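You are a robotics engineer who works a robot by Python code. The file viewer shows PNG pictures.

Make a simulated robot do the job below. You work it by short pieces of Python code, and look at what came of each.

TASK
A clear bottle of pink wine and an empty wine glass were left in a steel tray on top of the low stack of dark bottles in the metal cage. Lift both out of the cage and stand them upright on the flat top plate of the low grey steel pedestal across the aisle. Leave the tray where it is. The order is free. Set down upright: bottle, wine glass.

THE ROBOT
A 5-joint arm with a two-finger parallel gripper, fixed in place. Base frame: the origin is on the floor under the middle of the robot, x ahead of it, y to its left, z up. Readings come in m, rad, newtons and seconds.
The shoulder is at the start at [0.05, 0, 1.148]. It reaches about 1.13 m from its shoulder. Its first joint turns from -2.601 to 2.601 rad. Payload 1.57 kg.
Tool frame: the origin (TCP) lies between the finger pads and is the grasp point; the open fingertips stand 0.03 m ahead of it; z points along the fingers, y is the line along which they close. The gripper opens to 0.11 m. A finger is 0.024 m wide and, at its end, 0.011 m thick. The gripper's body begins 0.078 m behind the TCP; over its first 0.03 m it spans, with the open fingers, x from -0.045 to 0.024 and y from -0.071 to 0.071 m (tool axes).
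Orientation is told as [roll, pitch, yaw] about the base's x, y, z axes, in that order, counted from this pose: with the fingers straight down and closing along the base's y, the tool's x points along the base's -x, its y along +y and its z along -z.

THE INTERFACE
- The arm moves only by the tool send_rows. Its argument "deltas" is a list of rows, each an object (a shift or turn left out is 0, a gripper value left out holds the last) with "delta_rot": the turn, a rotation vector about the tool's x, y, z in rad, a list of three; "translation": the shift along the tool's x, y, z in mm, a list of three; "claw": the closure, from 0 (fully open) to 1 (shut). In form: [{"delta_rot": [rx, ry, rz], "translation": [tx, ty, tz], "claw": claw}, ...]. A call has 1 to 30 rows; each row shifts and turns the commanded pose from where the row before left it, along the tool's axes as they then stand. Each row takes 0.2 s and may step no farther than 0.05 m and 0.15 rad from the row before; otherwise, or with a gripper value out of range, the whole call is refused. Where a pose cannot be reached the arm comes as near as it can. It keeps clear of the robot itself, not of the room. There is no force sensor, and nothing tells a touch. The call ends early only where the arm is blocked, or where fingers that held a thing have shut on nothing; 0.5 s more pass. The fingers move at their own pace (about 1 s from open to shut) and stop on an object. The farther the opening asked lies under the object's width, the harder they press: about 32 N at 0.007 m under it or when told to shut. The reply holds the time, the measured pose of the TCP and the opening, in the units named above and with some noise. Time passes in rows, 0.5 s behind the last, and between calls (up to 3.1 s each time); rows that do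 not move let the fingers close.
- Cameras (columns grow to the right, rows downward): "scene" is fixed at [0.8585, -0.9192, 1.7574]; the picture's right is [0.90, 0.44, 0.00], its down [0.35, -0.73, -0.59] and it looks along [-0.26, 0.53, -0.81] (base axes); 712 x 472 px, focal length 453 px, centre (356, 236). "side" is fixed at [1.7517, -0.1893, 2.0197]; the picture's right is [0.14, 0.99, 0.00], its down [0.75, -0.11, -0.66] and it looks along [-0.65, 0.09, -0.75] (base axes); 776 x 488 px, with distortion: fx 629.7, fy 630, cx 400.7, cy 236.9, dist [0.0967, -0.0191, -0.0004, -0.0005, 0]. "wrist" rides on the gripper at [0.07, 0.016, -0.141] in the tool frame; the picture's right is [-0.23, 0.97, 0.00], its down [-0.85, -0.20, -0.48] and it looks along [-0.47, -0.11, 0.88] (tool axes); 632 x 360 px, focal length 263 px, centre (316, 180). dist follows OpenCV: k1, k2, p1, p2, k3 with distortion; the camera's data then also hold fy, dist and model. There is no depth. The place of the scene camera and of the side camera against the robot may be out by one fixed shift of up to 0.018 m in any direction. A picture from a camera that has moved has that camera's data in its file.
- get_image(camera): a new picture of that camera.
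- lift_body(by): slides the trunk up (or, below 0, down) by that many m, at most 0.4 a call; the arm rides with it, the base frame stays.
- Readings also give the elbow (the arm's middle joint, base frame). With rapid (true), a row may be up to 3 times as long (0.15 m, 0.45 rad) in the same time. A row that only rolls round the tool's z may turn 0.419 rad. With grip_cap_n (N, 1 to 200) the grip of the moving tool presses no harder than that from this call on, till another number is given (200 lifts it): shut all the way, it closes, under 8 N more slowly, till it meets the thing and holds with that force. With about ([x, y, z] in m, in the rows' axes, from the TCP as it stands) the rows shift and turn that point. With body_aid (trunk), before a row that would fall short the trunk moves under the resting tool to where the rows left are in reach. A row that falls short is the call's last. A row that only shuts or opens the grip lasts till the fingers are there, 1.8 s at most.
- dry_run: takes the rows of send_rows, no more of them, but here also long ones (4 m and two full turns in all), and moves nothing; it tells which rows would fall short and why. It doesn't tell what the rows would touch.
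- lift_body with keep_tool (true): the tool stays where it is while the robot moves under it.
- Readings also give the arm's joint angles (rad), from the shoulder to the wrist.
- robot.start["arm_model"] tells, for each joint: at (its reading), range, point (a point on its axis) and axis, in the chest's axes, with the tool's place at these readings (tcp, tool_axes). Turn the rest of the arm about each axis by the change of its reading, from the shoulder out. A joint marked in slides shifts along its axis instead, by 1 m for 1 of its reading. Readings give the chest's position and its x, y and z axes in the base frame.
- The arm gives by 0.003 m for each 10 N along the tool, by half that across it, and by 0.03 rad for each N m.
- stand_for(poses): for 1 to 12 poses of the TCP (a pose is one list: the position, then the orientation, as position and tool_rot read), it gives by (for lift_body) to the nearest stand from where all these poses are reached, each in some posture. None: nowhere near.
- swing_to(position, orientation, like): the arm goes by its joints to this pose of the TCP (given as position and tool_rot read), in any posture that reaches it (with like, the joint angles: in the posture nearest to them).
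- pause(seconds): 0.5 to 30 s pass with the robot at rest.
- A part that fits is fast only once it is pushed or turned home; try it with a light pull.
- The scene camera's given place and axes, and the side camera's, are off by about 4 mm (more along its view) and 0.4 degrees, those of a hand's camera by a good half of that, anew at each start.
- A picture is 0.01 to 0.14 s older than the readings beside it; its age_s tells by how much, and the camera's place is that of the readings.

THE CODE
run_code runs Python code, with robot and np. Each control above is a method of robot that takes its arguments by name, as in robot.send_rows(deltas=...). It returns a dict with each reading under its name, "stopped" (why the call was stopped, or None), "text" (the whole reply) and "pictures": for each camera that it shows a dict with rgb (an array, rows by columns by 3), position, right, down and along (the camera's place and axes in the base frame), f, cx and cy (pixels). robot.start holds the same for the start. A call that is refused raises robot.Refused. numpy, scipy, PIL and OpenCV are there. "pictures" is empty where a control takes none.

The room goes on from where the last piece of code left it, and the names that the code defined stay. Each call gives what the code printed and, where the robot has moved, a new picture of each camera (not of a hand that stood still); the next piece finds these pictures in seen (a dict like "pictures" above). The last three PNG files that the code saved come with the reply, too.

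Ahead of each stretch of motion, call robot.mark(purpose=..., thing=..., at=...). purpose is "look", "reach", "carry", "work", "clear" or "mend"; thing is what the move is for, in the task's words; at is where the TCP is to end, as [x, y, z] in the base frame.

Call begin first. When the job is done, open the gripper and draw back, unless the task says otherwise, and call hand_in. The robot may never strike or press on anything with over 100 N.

Request:
begin()

```text
The code runs in /workdir/runs/start0.
clock: 0.0
position: [0.6801, 0.0177, 0.911]
tool_rot: [0.001, 0.002, 0.0]
gripper_width: 0.11
joint angles: [-0.019, 0.0, 0.0, 0.11, 0.005, -1.571, 0.019]
elbow: [0.5797, 0.0095, 1.1486]
trunk travel left (down, up): [-0.643, 0.327]
chest position: [0.0003, 0.0059, 1.1485]
chest axes: [[1.0, 0.0, 0.0001], [0.0, 1.0, -0.0049], [-0.0001, 0.0049, 1.0]]
at 0 s; pictures: scene, wrist, side
```

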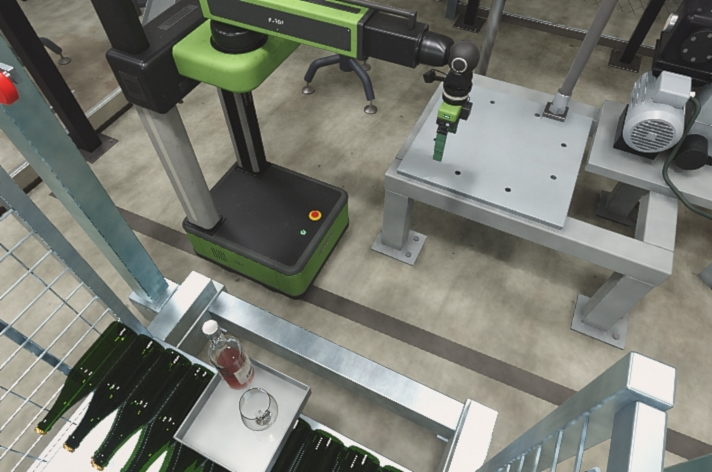

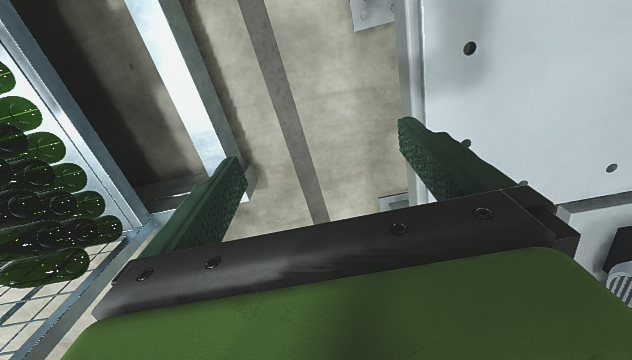

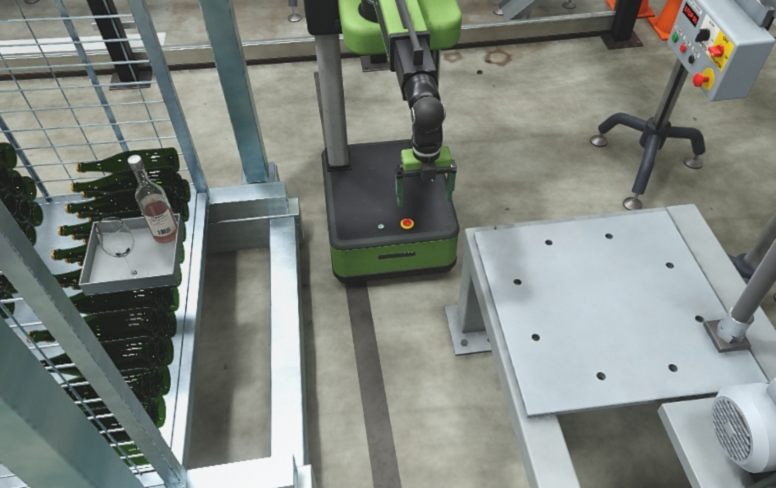

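```python
import json, cv2
from PIL import Image
S=robot.start
print({k:(v if k not in('pictures',) else '...') for k,v in S.items()})
for k,p in S['pictures'].items():
    print(k,{a:(b if a!='rgb' else b.shape) for a,b in p.items()})
def crop(p,box,sc,name):
    im=Image.fromarray(p['rgb']).crop(box)
    im=im.resize((im.width*sc,im.height*sc),Image.BICUBIC); im.save(name)
crop(S['pictures']['scene'],(160,300,330,472),6,'a.png')
crop(S['pictures']['side'],(60,140,220,300),6,'b.png')
```

```text
{'stopped': None, 'text': 'clock: 0.0\nposition: [0.6801, 0.0177, 0.911]\ntool_rot: [0.001, 0.002, 0.0]\ngripper_width: 0.11\njoint angles: [-0.019, 0.0, 0.0, 0.11, 0.005, -1.571, 0.019]\nelbow: [0.5797, 0.0095, 1.1486]\ntrunk travel left (down, up): [-0.643, 0.327]\nchest position: [0.0003, 0.0059, 1.1485]\nchest axes: [[1.0, 0.0, 0.0001], [0.0, 1.0, -0.0049], [-0.0001, 0.0049, 1.0]]', 'clock': 0.0, 'position': [0.6801, 0.0177, 0.911], 'tool_rot': [0.001, 0.002, 0.0], 'gripper_width': 0.11, 'joint angles': [-0.019, 0.0, 0.0, 0.11, 0.005, -1.571, 0.019], 'elbow': [0.5797, 0.0095, 1.1486], 'trunk travel left (down, up)': [-0.643, 0.327], 'chest position': [0.0003, 0.0059, 1.1485], 'chest axes': [[1.0, 0.0, 0.0001], [0.0, 1.0, -0.0049], [-0.0001, 0.0049, 1.0]], 'pictures': '...', 'arm_model': {'at': [-0.01955, 0.0, 0.0, 0.11013, 0.00436, -1.56992, 0.01902], 'range': [[-2.56563, 2.56563], [0.0, 0.0], [0.0, 0.0], [0.0, 0.38397], [-2.86234, 2.86234], [-2.00713, 2.00713], [-3.00197, 3.00197]], 'point': [[0.0501, -0.0051, -0.1109], [0.0501, -0.0056, -0.0009], [0.45, 0.0022, -0.0009], [0.5802, 0.0047, -0.0009], [0.5802, 0.0047, -0.0009], [0.6801, 0.0067, -0.0009], [0.6802, 0.0073, -0.0659]], 'axis': [[-0.0001, 0.0049, -1.0], [0.0, 0.0, 0.0], [0.0, 0.0, 0.0], [0.9998, 0.0195, 0.0], [0.9998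, 0.0195, 0.0], [0.0195, -0.9998, -0.0093], [0.0006, 0.0093, -1.0]], 'slides': [False, False, False, True, False, False, False], 'tcp': [0.6803, 0.0089, -0.2388], 'tool_axes': [[-1.0, -0.0005, -0.0006], [-0.0005, 1.0, 0.0093], [0.0006, 0.0093, -1.0]]}}
scene {'position': array([ 0.8585, -0.9192,  1.7574]), 'right': array([0.9004, 0.4351, 0.    ]), 'down': array([ 0.3524, -0.7292, -0.5866]), 'along': array([-0.2552,  0.5281, -0.8099]), 'f': 453.0, 'cx': 356.0, 'cy': 236.0, 'age_s': 0.023, 'rgb': (472, 712, 3)}
wrist {'position': array([0.6099, 0.0347, 1.051 ]), 'right': array([ 0.2276,  0.9738, -0.0017]), 'down': array([ 0.8544, -0.1988,  0.48  ]), 'along': array([ 0.467 , -0.1107, -0.8773]), 'f': 263.4, 'cx': 316.0, 'cy': 180.0, 'age_s': 0.019, 'rgb': (360, 632, 3)}
side {'position': array([ 1.7517, -0.1893,  2.0197]), 'right': array([0.1437, 0.9896, 0.    ]), 'down': array([ 0.7458, -0.1083, -0.6573]), 'along': array([-0.6505,  0.0945, -0.7537]), 'f': 629.7, 'cx': 400.7, 'cy': 236.9, 'fy': 630.0, 'dist': array([ 0.0967, -0.0191, -0.0004, -0.0005,  0.    ]), 'model': 'radial', 'age_s': 0.034, 'rgb': (488, 776, 3)}
at 0 s; pictures: a.png, b.png
```

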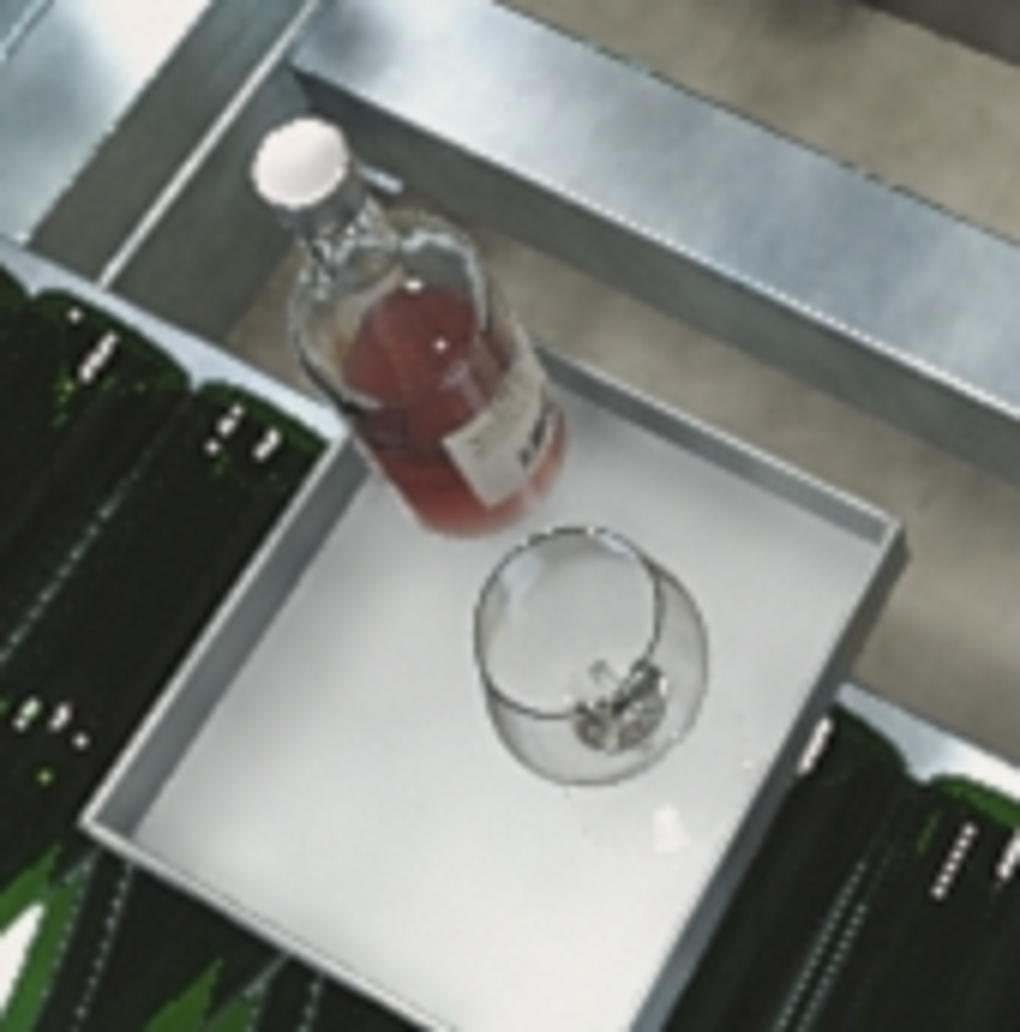

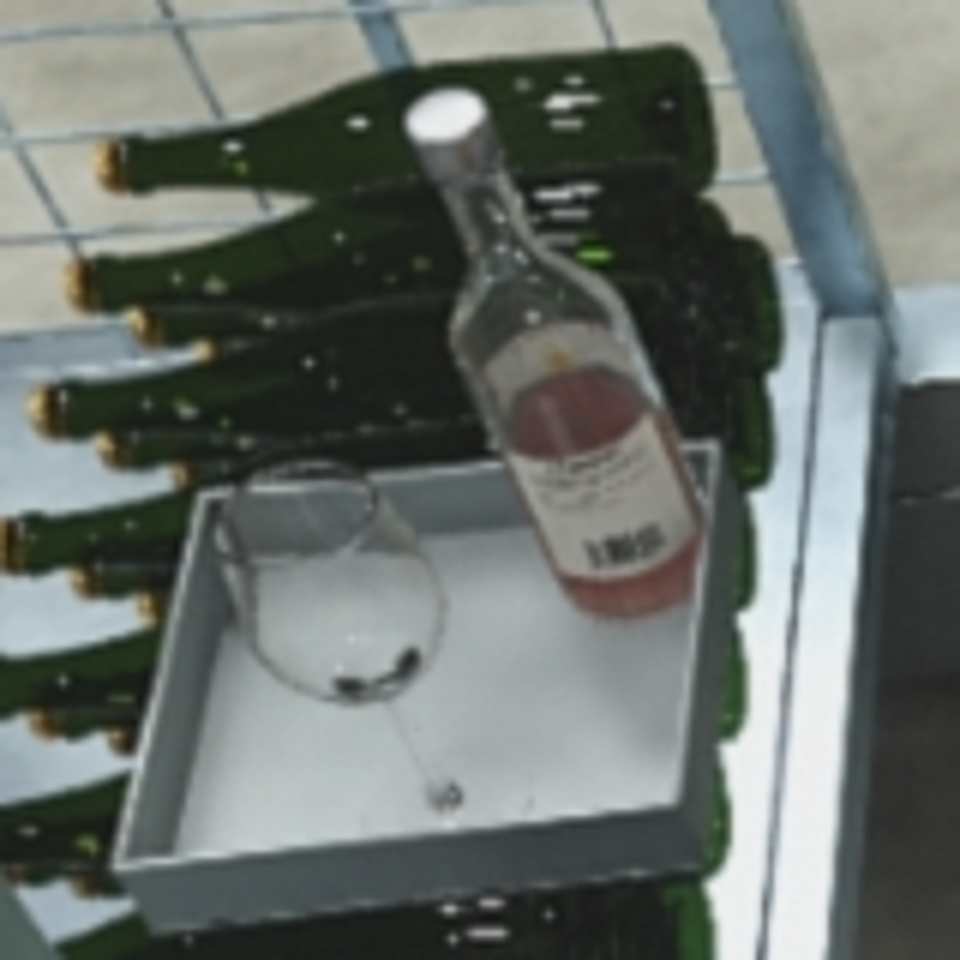

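```python
def avg(cam,n=8):
    ps=[robot.get_image(camera=cam)['pictures'][cam] for _ in range(n)]
    p=dict(ps[-1]); p['rgb']=np.mean([q['rgb'].astype(float) for q in ps],0).round().astype(np.uint8); return p
SC=avg('scene');SD=avg('side')
def ray(p,uv):
    K=np.array([[p['f'],0,p['cx']],[0,p.get('fy',p['f']),p['cy']],[0,0,1.]])
    xy=cv2.undistortPoints(np.array([[uv]],float),K,np.array(p.get('dist',np.zeros(5)),float))[0,0]
    d=xy[0]*p['right']+xy[1]*p['down']+p['along']; return np.array(p['position']),d/np.linalg.norm(d)
def proj(p,X):
    X=np.atleast_2d(np.array(X,float))-p['position']
    C=np.stack([X@p['right'],X@p['down'],X@p['along']],1)
    K=np.array([[p['f'],0,p['cx']],[0,p.get('fy',p['f']),p['cy']],[0,0,1.]])
    return cv2.projectPoints(C,np.zeros(3),np.zeros(3),K,np.array(p.get('dist',np.zeros(5)),float))[0][:,0]
def tri(*obs):
    A=np.zeros((3,3));b=np.zeros(3);rs=[ray(*o) for o in obs]
    for o,d in rs:
        M=np.eye(3)-np.outer(d,d);A+=M;b+=M@o
    X=np.linalg.solve(A,b)
    return X.round(4),[round(float(np.linalg.norm(np.cross(X-o,d))),4) for o,d in rs]
def onz(p,uv,z):
    o,d=ray(p,uv);return (o+d*(z-o[2])/d[2]).round(4)
a=lambda x,y:(SC,(160+x/6-.5,300+y/6-.5)); b=lambda x,y:(SD,(60+x/6-.5,140+y/6-.5))
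print('cap',tri(a(300,163),b(446,116)))
print('rim',tri(a(568,622),b(297,512)))
print('foot',tri(a(667,830),b(445,795)))
print('tray c1',tri(a(84,824),b(198,495)))
print('tray c2',tri(a(899,522),b(682,803)))
crop(SC,(370,50,700,350),3,'a.png')
crop(SD,(430,180,776,488),3,'b.png')
crop(SD,(0,0,388,488),2,'c.png')
```

```text
cap (array([ 0.4177, -0.6956,  0.898 ]), [0.0003, 0.0003])
rim (array([ 0.5535, -0.769 ,  0.8021]), [0.0002, 0.0002])
foot (array([ 0.5609, -0.7789,  0.6023]), [0.0127, 0.0127])
tray c1 (array([ 0.3801, -0.8896,  0.6459]), [0.0016, 0.0016])
tray c2 (array([ 0.6017, -0.6511,  0.6393]), [0.0001, 0.0001])
at 0 s; pictures: a.png, b.png, c.png
```

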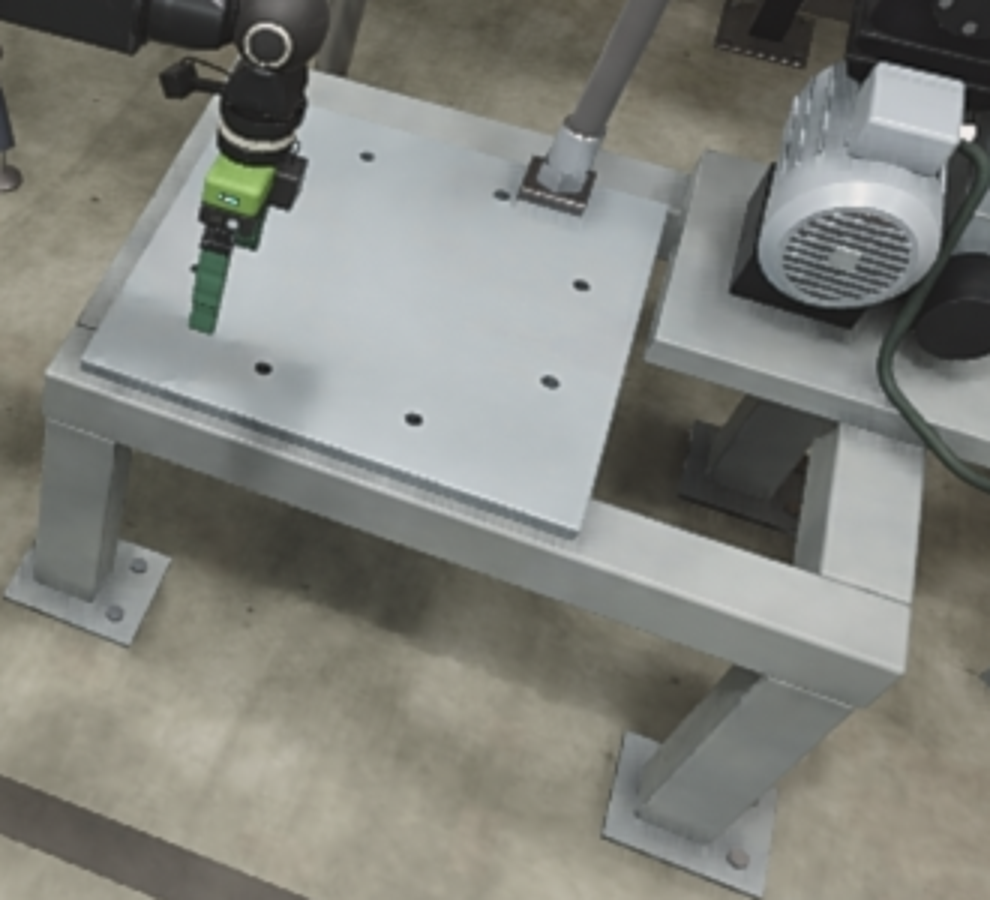

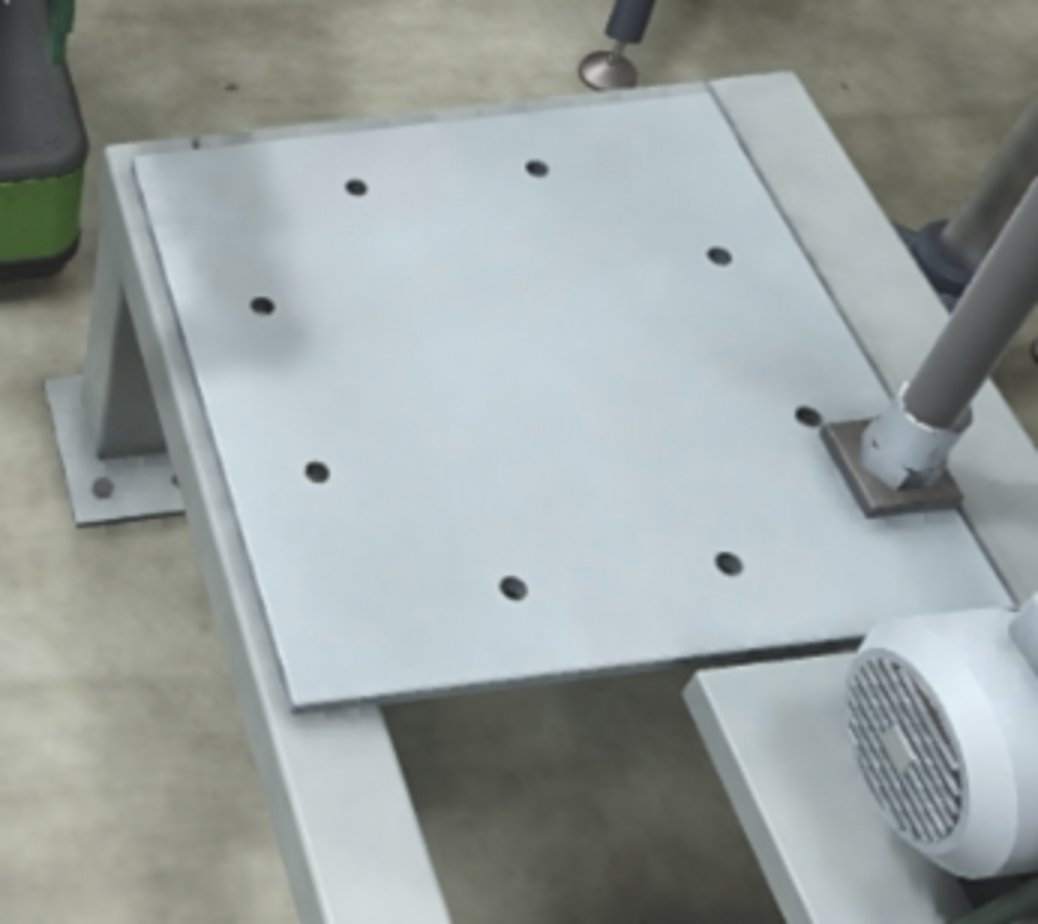

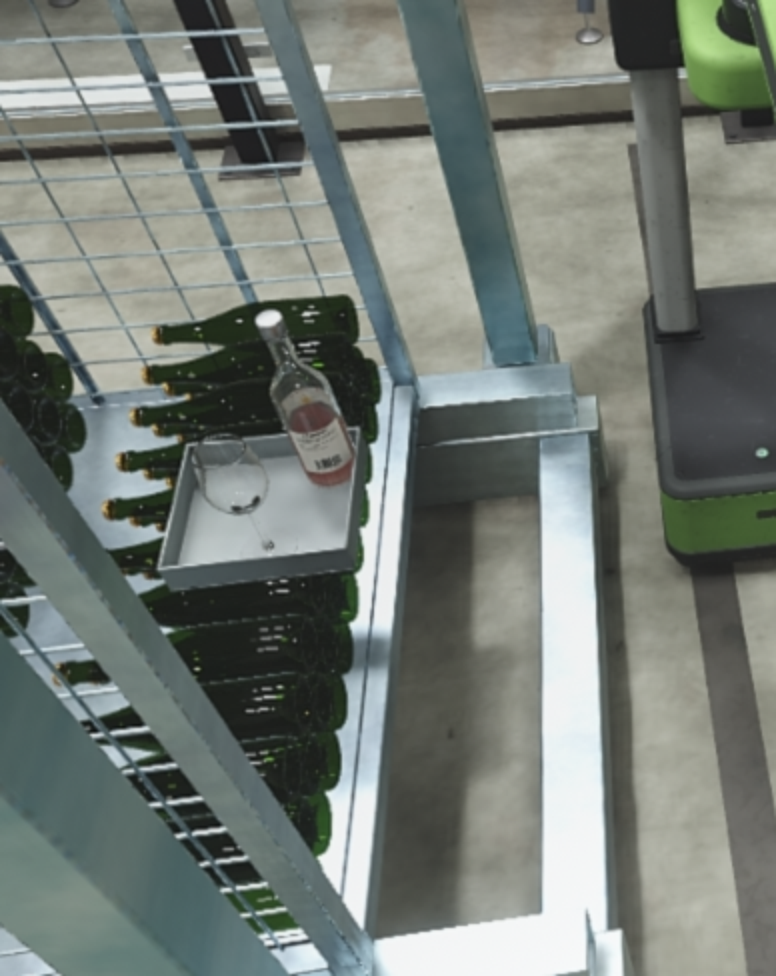

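```python
a3=lambda x,y:(SC,(370+x/3-.5,50+y/3-.5)); b3=lambda x,y:(SD,(430+x/3-.5,180+y/3-.5))
W0=avg('wrist',4)
holes=[((263,369),(262,306)),((414,419),(317,472)),((550,381),(513,588)),((581,286),(729,564)),((502,195),(807,415)),((367,156),(719,256))]
for p,q in holes: print('hole',tri(a3(*p),b3(*q)))
print('corner',tri(a3(82,360),b3(135,157)),tri(a3(579,531),b3(294,706)))
# wrist holes
print(tri(a3(263,369),(W0,(469.5,48))),tri(b3(262,306),(W0,(469.5,48))))
print(tri(a3(550,381),(W0,(611.5,167.5))),tri(b3(513,588),(W0,(611.5,167.5))))
print(proj(W0,[tri(a3(*p),b3(*q))[0] for p,q in holes[:3]]))
from scipy.spatial.transform import Rotation as Rot
R0=np.diag([-1.,1,-1])
def Rof(rpy): return Rot.from_euler('xyz',rpy).as_matrix()@R0
def rpyof(R): return Rot.from_matrix(R@R0.T).as_euler('xyz')
def draw(p,pts,box,sc,name,lines=()):
    im=np.array(Image.fromarray(p['rgb']).crop(box).resize(((box[2]-box[0])*sc,(box[3]-box[1])*sc),Image.BICUBIC))
    f=lambda X:((proj(p,X)+.5-box[:2])*sc)
    if len(pts):
        for u in f(pts): cv2.circle(im,tuple(int(round(v)) for v in u),3,(255,0,0),-1)
    for L in lines: cv2.polylines(im,[np.round(f(L)).astype(np.int32)],False,(255,0,255),1,cv2.LINE_AA)
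    Image.fromarray(im).save(name)
P=np.array(S['position']);R=Rof(S['tool_rot'])
tips=[P+R@np.array([x,y,0.03]) for x in(-.012,.012) for y in(-.066,-.055,.055,.066)]
draw(SC,tips,(400,40,500,180),7,'a.png');draw(SD,tips,(375,90,475,230),7,'b.png');draw(W0,tips,(0,0,632,360),2,'c.png')
```

```text
hole (array([0.6833, 0.3132, 0.5243]), [0.0003, 0.0003])
hole (array([0.8746, 0.3127, 0.5243]), [0.0008, 0.0008])
hole (array([1.0104, 0.4475, 0.5238]), [0.0014, 0.0014])
hole (array([1.0118, 0.6408, 0.5217]), [0.0006, 0.0006])
hole (array([0.8768, 0.774 , 0.5261]), [0.0, 0.0])
hole (array([0.6849, 0.7769, 0.5242]), [0.001, 0.001])
corner (array([0.4725, 0.2329, 0.5219]), [0.0008, 0.0008]) (array([1.0888, 0.2302, 0.5196]), [0.0016, 0.0016])
(array([0.6867, 0.2819, 0.5551]), [0.001, 0.001]) (array([0.6894, 0.3039, 0.5272]), [0.0079, 0.0079])
(array([1.0226, 0.5987, 0.4632]), [0.0551, 0.0551]) (array([0.9852, 0.4949, 0.5556]), [0.0637, 0.0637])
[[479.41043478  41.10962363]
 [473.52212965 141.11390903]
 [531.49876403 183.08244544]]
at 0 s; pictures: a.png, b.png, c.png
```

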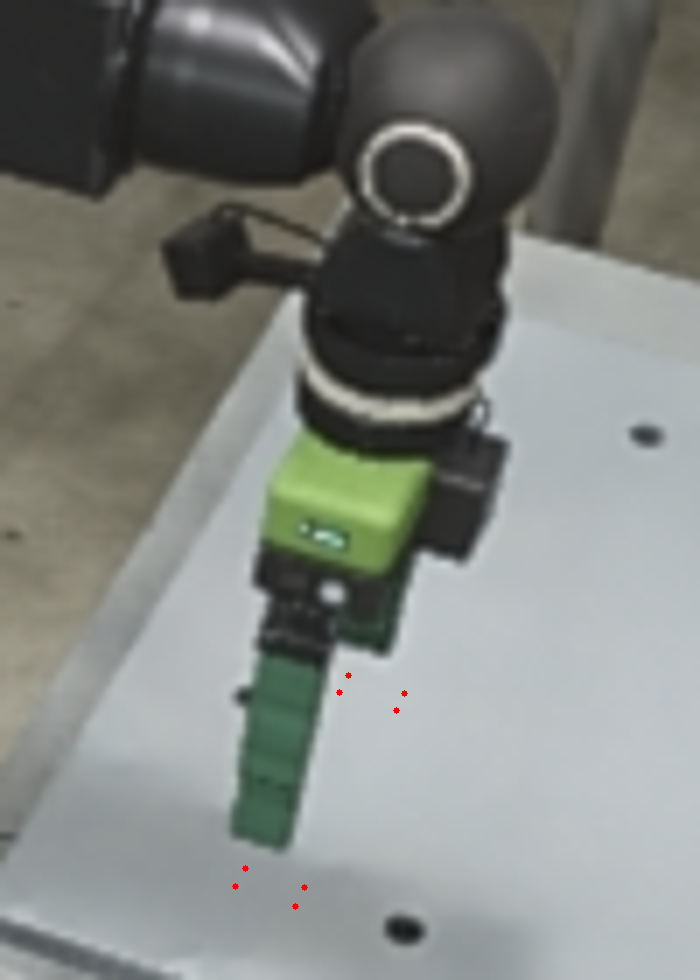

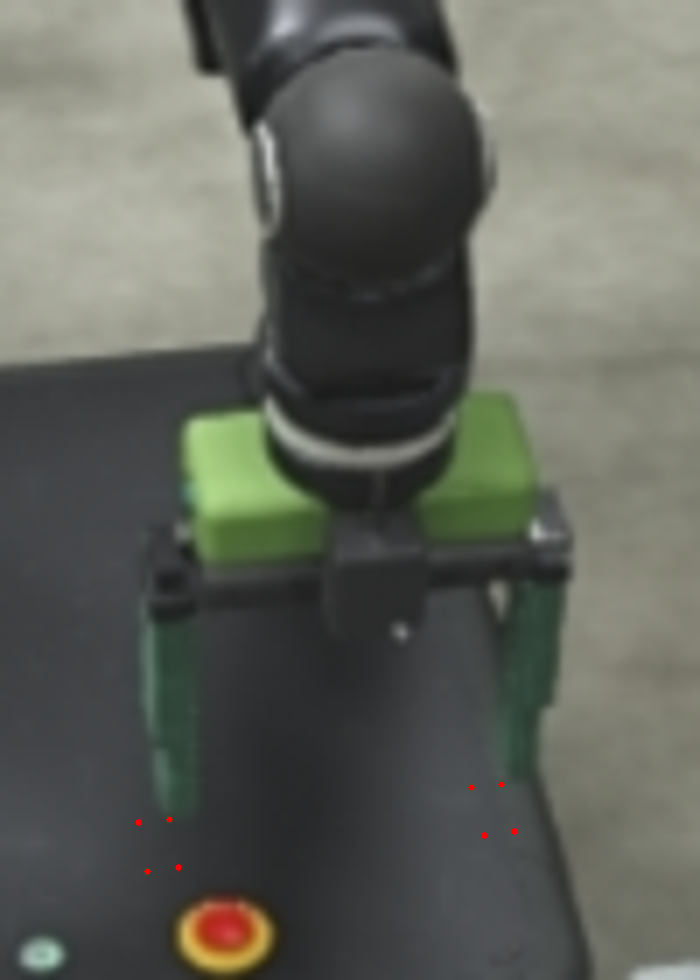

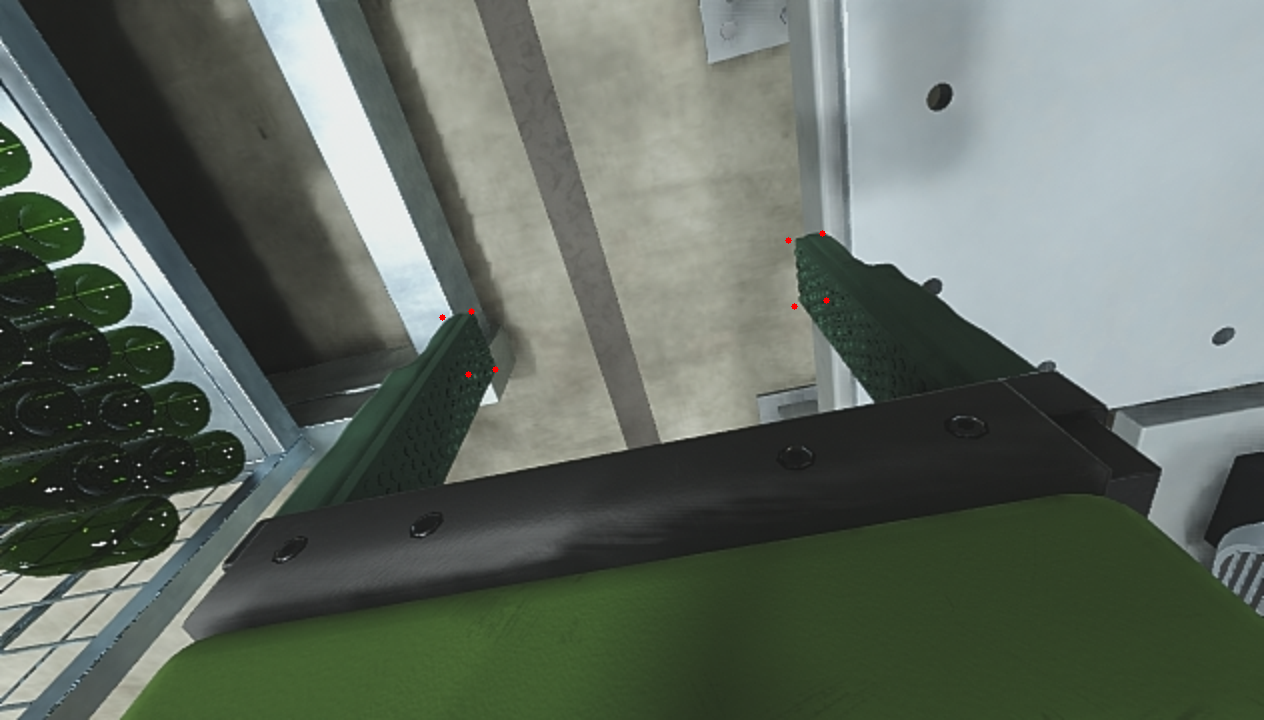

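```python
from scipy.optimize import least_squares
a7=lambda x,y:(SC,(400+x/7-.5,40+y/7-.5)); b7=lambda x,y:(SD,(375+x/7-.5,90+y/7-.5))
X1=tri(a7(287,851),b7(160,819));T1=P+R@np.array([-.012,-.066,.03])
X2=tri(a7(388,655),b7(501,781));T2=P+R@np.array([-.012,.055,.03])
print(X1,X1[0]-T1,X2,X2[0]-T2)
H=np.array([tri(a3(*p),b3(*q))[0] for p,q in holes[:4]])
uv=np.array([(939,96),(932,286),(1046,367),(1223,336)])/2-.5
print(proj(W0,H),uv)
r=least_squares(lambda s:(proj(W0,H-s)-uv).ravel(),np.zeros(3));print(r.x,r.fun)
# floor checks : pedestal foot plate
print('footplate',tri(a3(131,644),b3(185,513)),tri(a3(5,597),b3(46,381)),tri(a3(131,643),b3(77,524)))
crop(SC,(0,0,356,472),3,'a.png');crop(SC,(356,236,712,472),3,'b.png');crop(SD,(250,0,520,320),3,'c.png')
```

```text
(array([ 0.6841, -0.0421,  0.8995]), [0.0011, 0.0011]) [-0.00793984  0.00616997  0.01858992] (array([0.6833, 0.0801, 0.8994]), [0.0008, 0.0008]) [-0.00874009  0.00737003  0.01836893]
[[479.41043478  41.10962363]
 [473.52212965 141.11390903]
 [531.49876403 183.08244544]
 [623.36950639 165.96273917]] [[469.   47.5]
 [465.5 142.5]
 [522.5 183. ]
 [611.  167.5]]
[-0.00849219  0.00853839  0.01624655] [ 0.49612004 -0.2711663  -0.15181424  0.44187871 -0.31653895  0.4758665
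 -0.15167092 -0.58844335]
footplate (array([ 0.567 ,  0.3125, -0.1219]), [0.0395, 0.0395]) (array([0.4068, 0.1761, 0.0274]), [0.001, 0.001]) (array([0.6161, 0.1746, 0.0344]), [0.0026, 0.0026])
at 0 s; pictures: a.png, b.png, c.png
```

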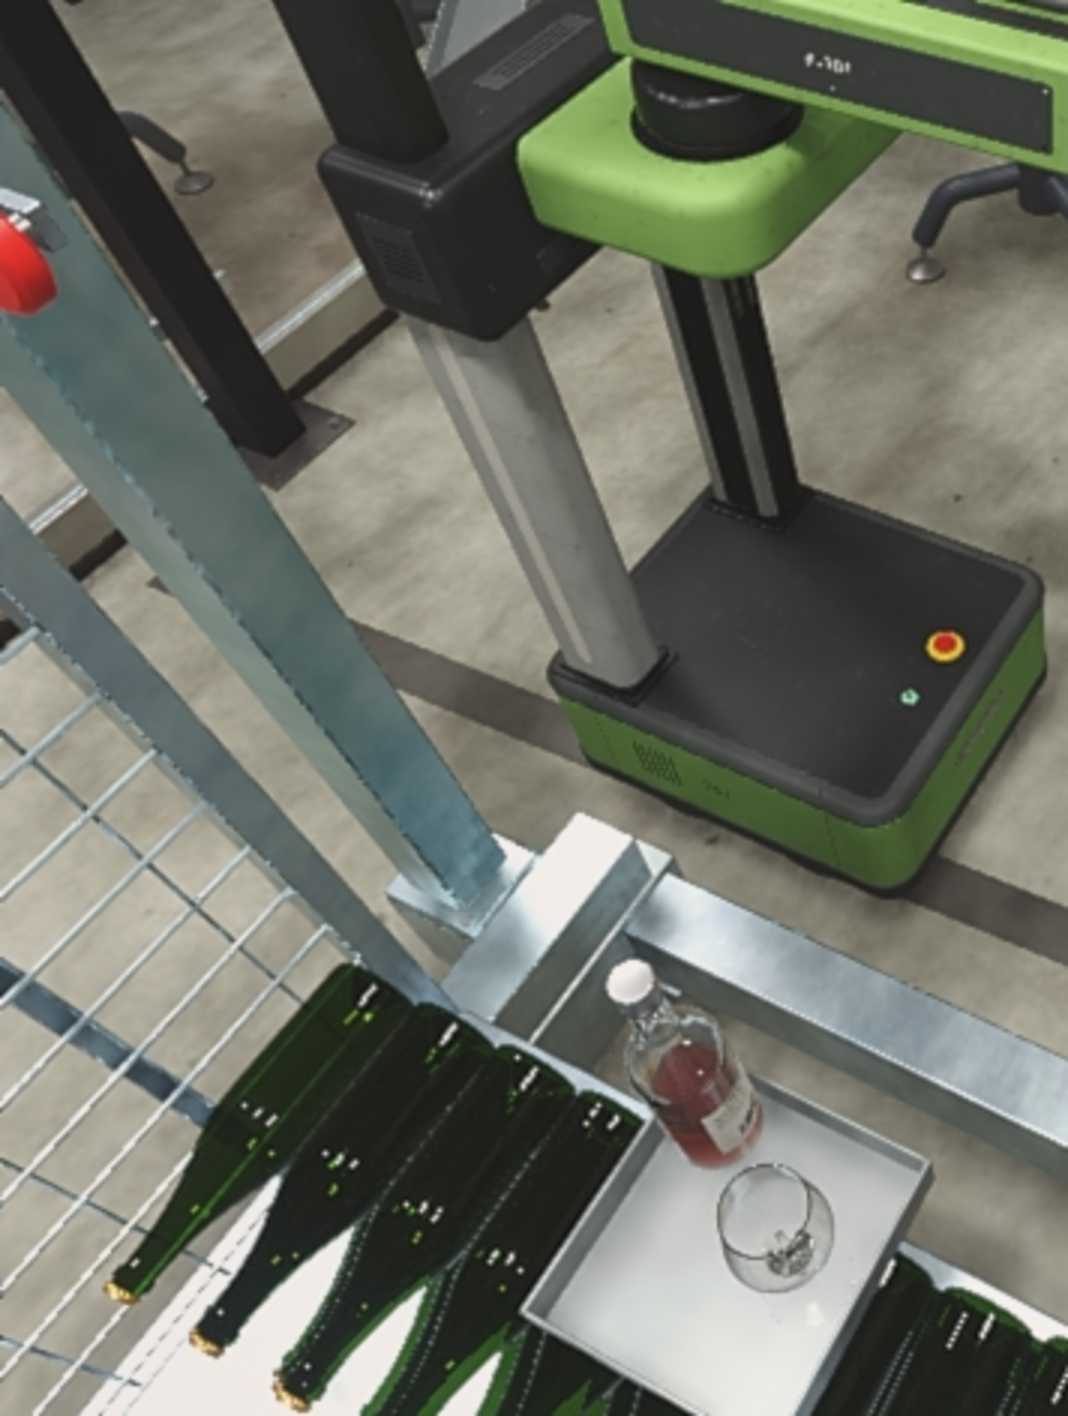

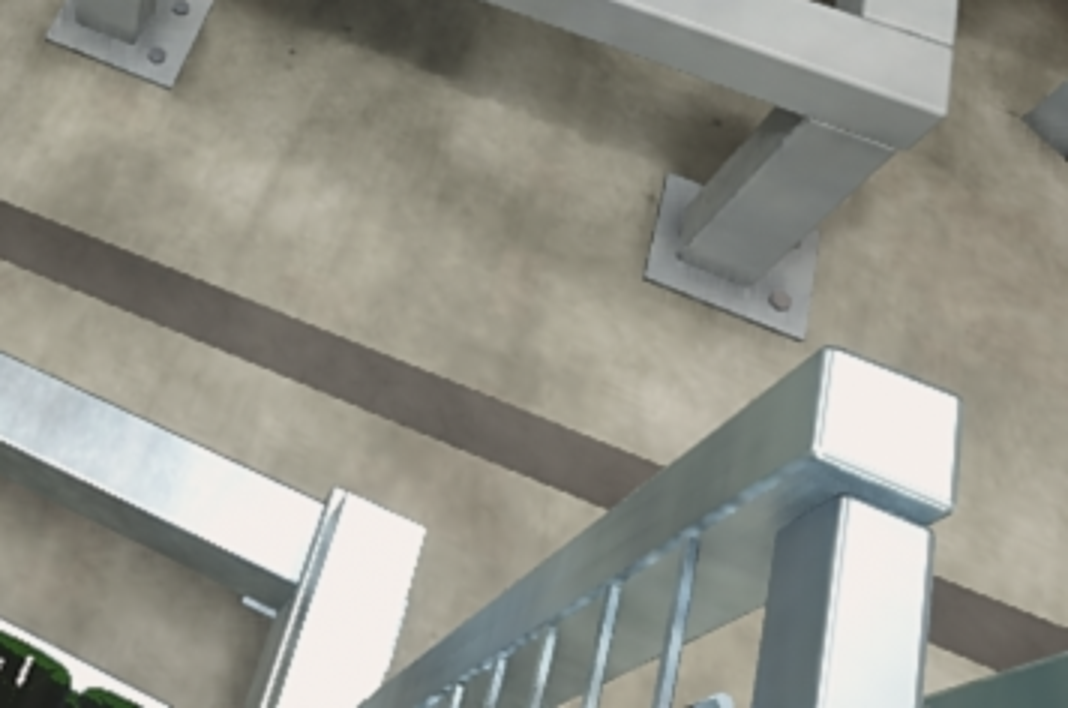

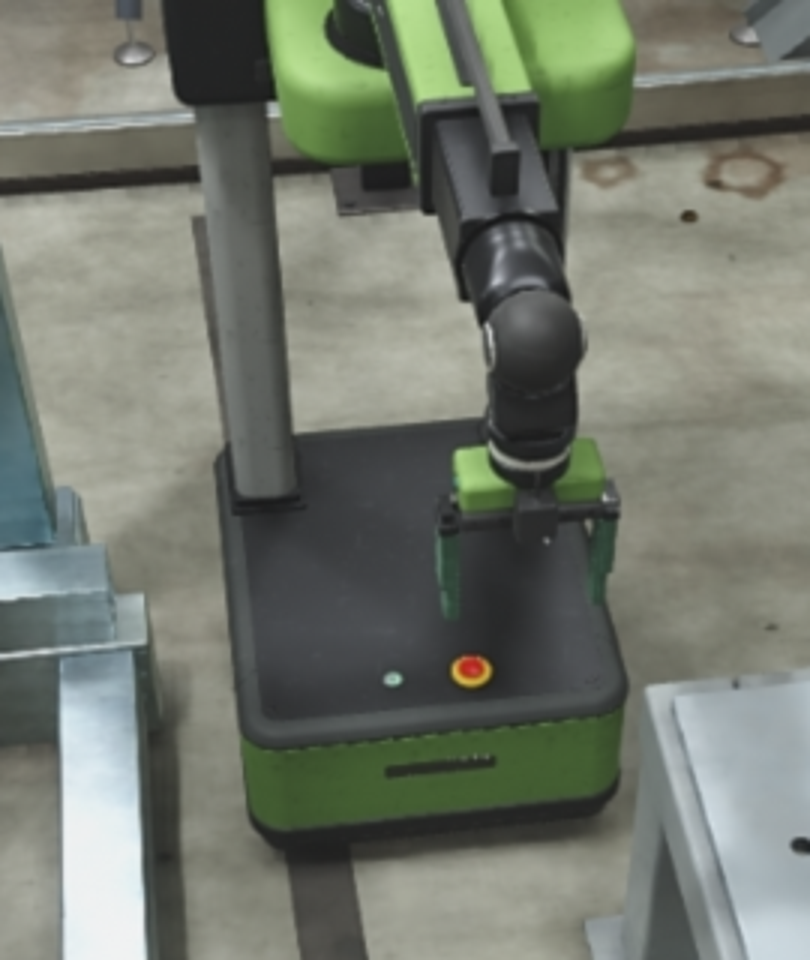

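```python
SH=np.array([-.008,.0075,.016])
def fix(p):
    p=dict(p);p['position']=np.array(p['position'])-SH;return p
SC=fix(SC);SD=fix(SD)
cap=tri(a(300,163),b(446,116))[0];rim=tri(a(568,622),b(297,512))[0]
print(cap,rim)
print('tray floor corner',tri(a(131,833),b(232,565)))
def ring(c,z,r,n=48): t=np.linspace(0,2*np.pi,n);return np.stack([c[0]+r*np.cos(t),c[1]+r*np.sin(t),z+0*t],1)
zf=0.582
LB=[ring(cap,z,r) for z,r in[(cap[2],.015),(cap[2]-.08,.015),(zf+.185,.037),(zf+.1,.037),(zf,.037)]]
LG=[ring(rim,z,r) for z,r in[(rim[2],.033),(rim[2]-.06,.043),(zf,.036),(zf+.01,.005)]]
draw(SC,[],(160,300,330,472),6,'a.png',LB+LG);draw(SD,[],(60,140,220,300),6,'b.png',LB+LG)
# posts
print('left cage post base',tri((SC,(152,338)),(SD,(207,192))))
print('right post base',onz(SD,(186,470),0.37),'top', [onz(SC,(628,386),z) for z in(1.2,1.3,1.35,1.4)])
def rows_between(poses,P0,R0_,claws=None):
    out=[];p,Rr=np.array(P0,float),R0_
    for i,(q,Rq) in enumerate(poses):
        row={'translation':(Rr.T@(np.array(q)-p)*1000).tolist(),'delta_rot':Rot.from_matrix(Rr.T@Rq).as_rotvec().tolist()}
        if claws is not None and claws[i] is not None: row['claw']=float(claws[i])
        out.append(row);p,Rr=np.array(q,float),Rq
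    return out
print(robot.dry_run(deltas=[{'translation':[0,0,20]}]*15)['text'])
```

```text
[ 0.4257 -0.7031  0.882 ] [ 0.5615 -0.7765  0.7861]
tray floor corner (array([ 0.3917, -0.8933,  0.5869]), [0.0056, 0.0056])
left cage post base (array([-0.0116, -0.6717,  0.323 ]), [0.003, 0.003])
right post base [ 1.0539 -0.6492  0.37  ] top [array([ 1.0833, -0.6313,  1.2   ]), array([ 1.0433, -0.6859,  1.3   ]), array([ 1.0232, -0.7131,  1.35  ]), array([ 1.0032, -0.7404,  1.4   ])]
would fall short: row 1, 2, 3, 4, 5, 6, 7, 8, 9, 10, 11, 12, 13, 14, 15 (row 1: the arm can't take that pose from this posture; short by 0.02 m and 0.0 rad; the last pose is in reach with the trunk moved by -0.3 m; with body_aid the robot looks for a place from which the rows are in reach)
at 0 s; pictures: scene, wrist, side, a.png, b.png
```

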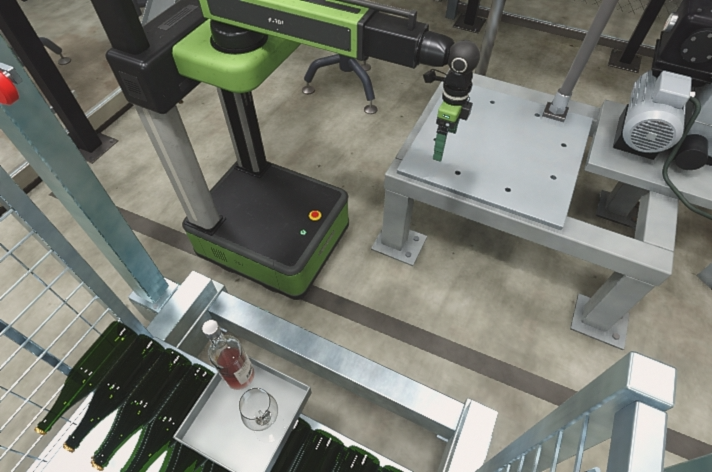

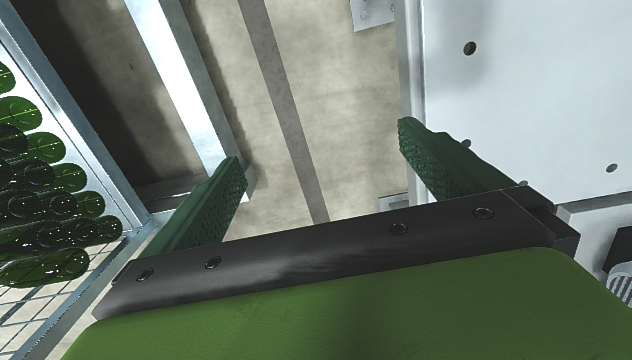

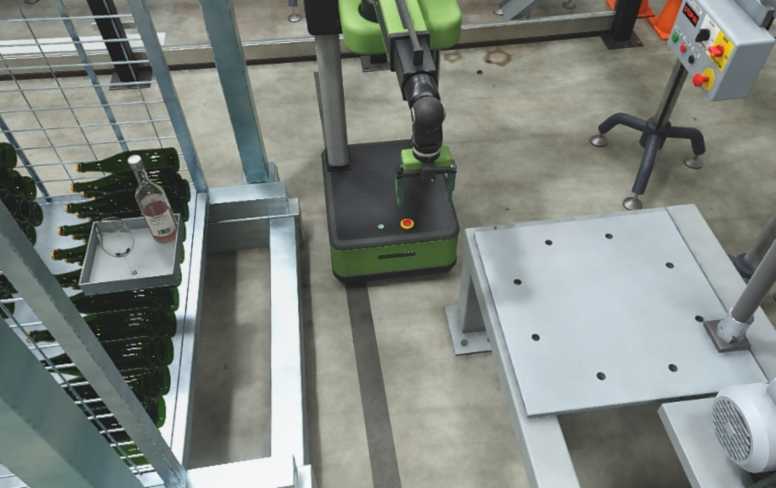

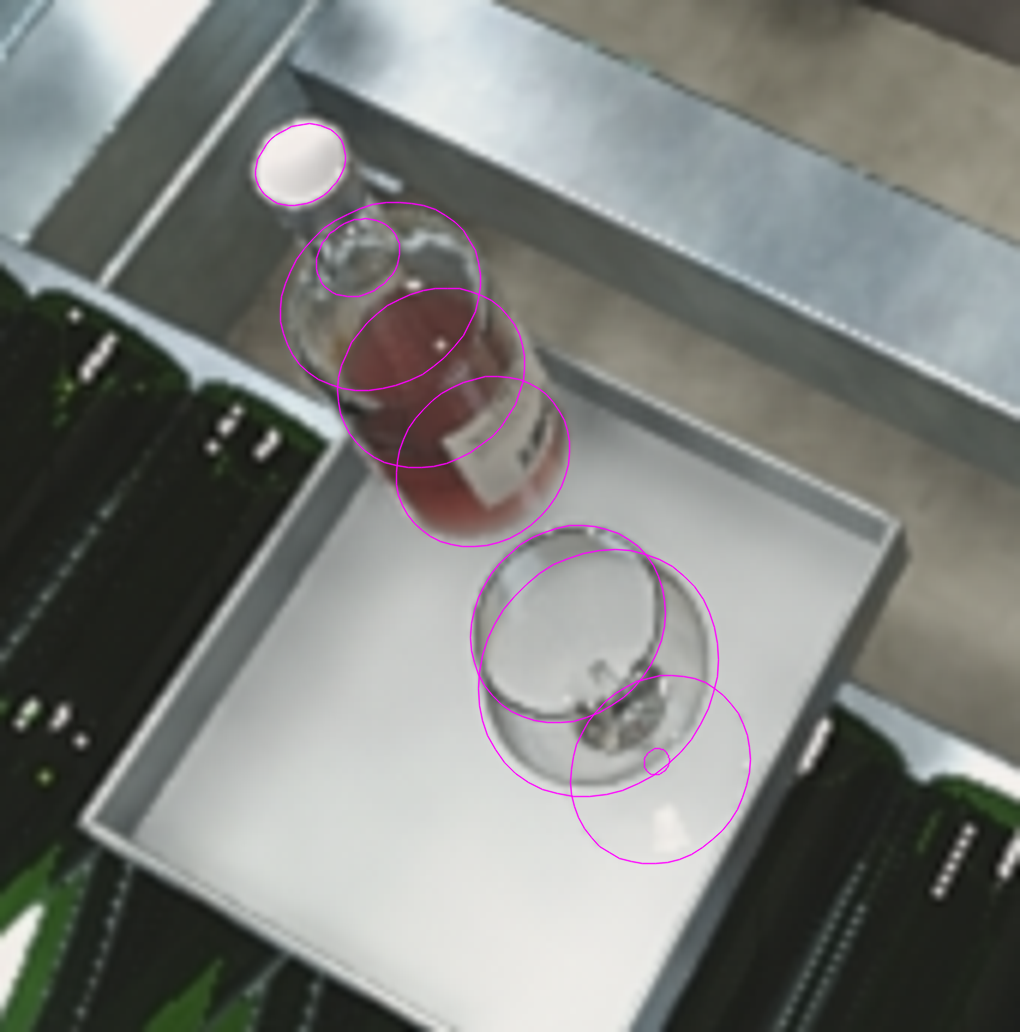

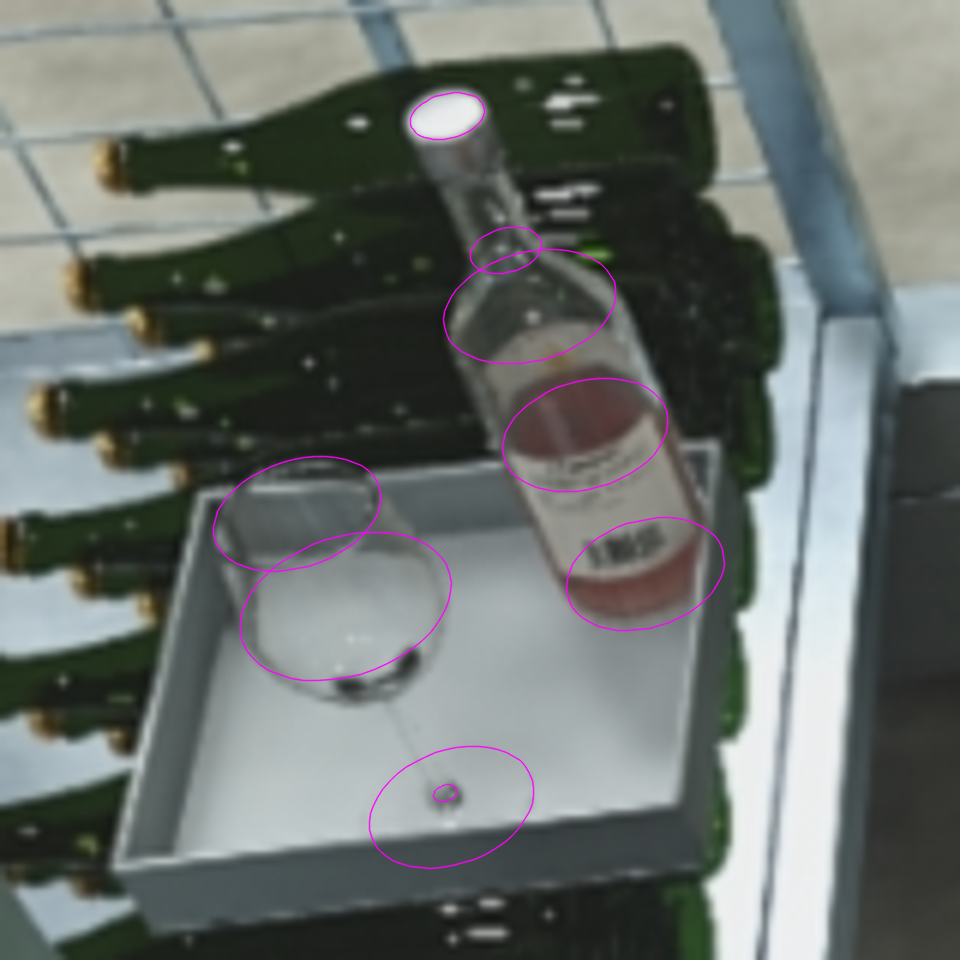

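```python
SHO=np.array([.05,0.]);LT=.238
def polar(p): d=np.array(p[:2])-SHO;return float(np.hypot(*d)),float(np.arctan2(d[1],d[0]))
def Rtool(az,th): # th = pitch below horizontal
    return Rot.from_euler('z',az).as_matrix()@Rot.from_euler('y',-(np.pi/2-th)).as_matrix()@R0
def xy(r,az): return SHO+r*np.array([np.cos(az),np.sin(az)])
def prof(n,ramp=.3):
    t=(np.arange(n)+.5)/n;v=np.sin(np.pi/2*np.clip(np.minimum(t,1-t)/ramp,0,1))**1.5
    return np.cumsum(v)/v.sum()
def plan(st,pxy,R1,n,ramp=.3,rfun=None,afun=None):
    """wrist centre stays at its height; polar interpolation about the shoulder"""
    P=np.array(st['position']);R=Rof(st['tool_rot'])
    w0=P-LT*R[:,2];w1=np.array(pxy[:2])-LT*R1[:2,2]
    r0,a0=polar(w0);r1,a1=polar(w1)
    Z=lambda a:Rot.from_euler('z',a).as_matrix()
    L0=Z(-a0)@R;L1=Z(-a1)@R1;dv=Rot.from_matrix(L0.T@L1).as_rotvec()
    poses=[]
    for s in prof(n,ramp):
        r=r0+(r1-r0)*s if rfun is None else rfun(s,r0,r1)
        az=a0+(a1-a0)*(s if afun is None else afun(s))
        Rq=Z(az)@L0@Rot.from_rotvec(dv*s).as_matrix()
        poses.append((np.r_[xy(r,az),w0[2]]+LT*Rq[:,2],Rq))
    return poses,rows_between(poses,P,R)
def mx(rows): return max(np.linalg.norm(r['translation']) for r in rows),max(np.linalg.norm(r['delta_rot']) for r in rows)
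TH=np.radians(35)
rb,ab=polar(cap);rg,ag=polar(rim);print(rb,np.degrees(ab),rg,np.degrees(ag))
st=robot.get_image(camera='wrist');print(st['text'])
poses,rows=plan(S,xy(rb-.07,ab),Rtool(ab,TH),22,.25)
print(mx(rows),poses[-1][0]);print(robot.dry_run(deltas=rows)['text'])
for p,az in[([*cap[:2],.735],ab),([*rim[:2],.722],ag),([*xy(.85,np.radians(44)),.66],np.radians(44)),([*xy(.88,np.radians(29.5)),.648],np.radians(29.5))]:
    print(p,robot.stand_for(poses=[list(map(float,p))+rpyof(Rtool(az,TH)).tolist()])['text'])
```

```text
0.7971826014157609 -61.88227544684796 0.9298303608723475 -56.626102843002506
taken
(np.float64(47.457836022254725), np.float64(0.08456305434094649)) [ 0.39271007 -0.64136132  1.01248821]
every row is in reach
[np.float64(0.4257), np.float64(-0.7031), 0.735] by: None
[np.float64(0.5615), np.float64(-0.7765), 0.722] by: None
[np.float64(0.6614388302878536), np.float64(0.5904596148901476), 0.66] by: None
[np.float64(0.8159130124271118), np.float64(0.4333327328910511), 0.648] by: None
at 0 s; pictures: scene, wrist, side
```

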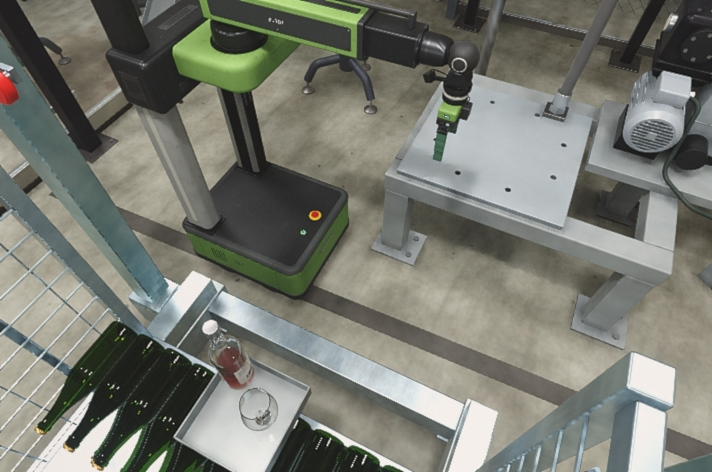

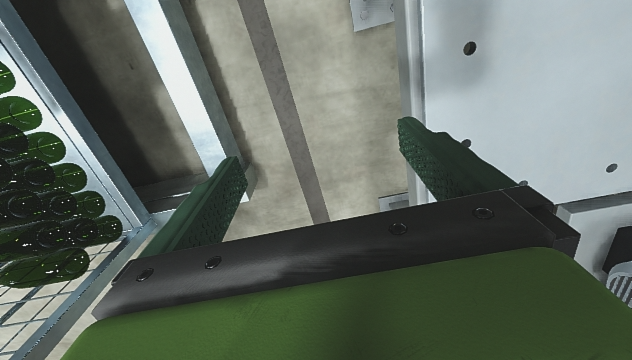

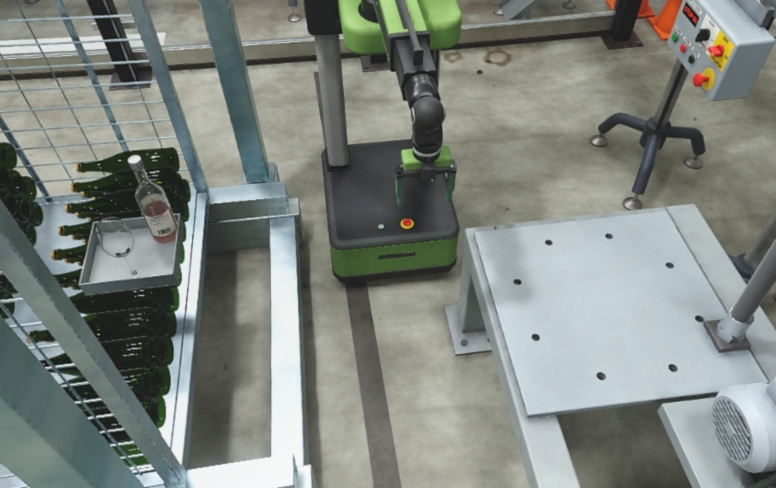

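```python
for p,az in[([*cap[:2]],ab),([*rim[:2]],ag),([*xy(.85,np.radians(44))],np.radians(44)),([*xy(.88,np.radians(29.5))],np.radians(29.5))]:
    print([(z,robot.stand_for(poses=[list(map(float,p))+[z]+rpyof(Rtool(az,TH)).tolist()])['text']) for z in(.7625,.7125,.6625,.6125)])
```

```text
[(0.7625, 'by: None'), (0.7125, 'by: -0.3'), (0.6625, 'by: None'), (0.6125, 'by: -0.4')]
[(0.7625, 'by: None'), (0.7125, 'by: -0.3'), (0.6625, 'by: None'), (0.6125, 'by: -0.4')]
[(0.7625, 'by: None'), (0.7125, 'by: -0.3'), (0.6625, 'by: None'), (0.6125, 'by: -0.4')]
[(0.7625, 'by: None'), (0.7125, 'by: -0.3'), (0.6625, 'by: None'), (0.6125, 'by: -0.4')]
at 0 s; pictures: scene, wrist, side
```

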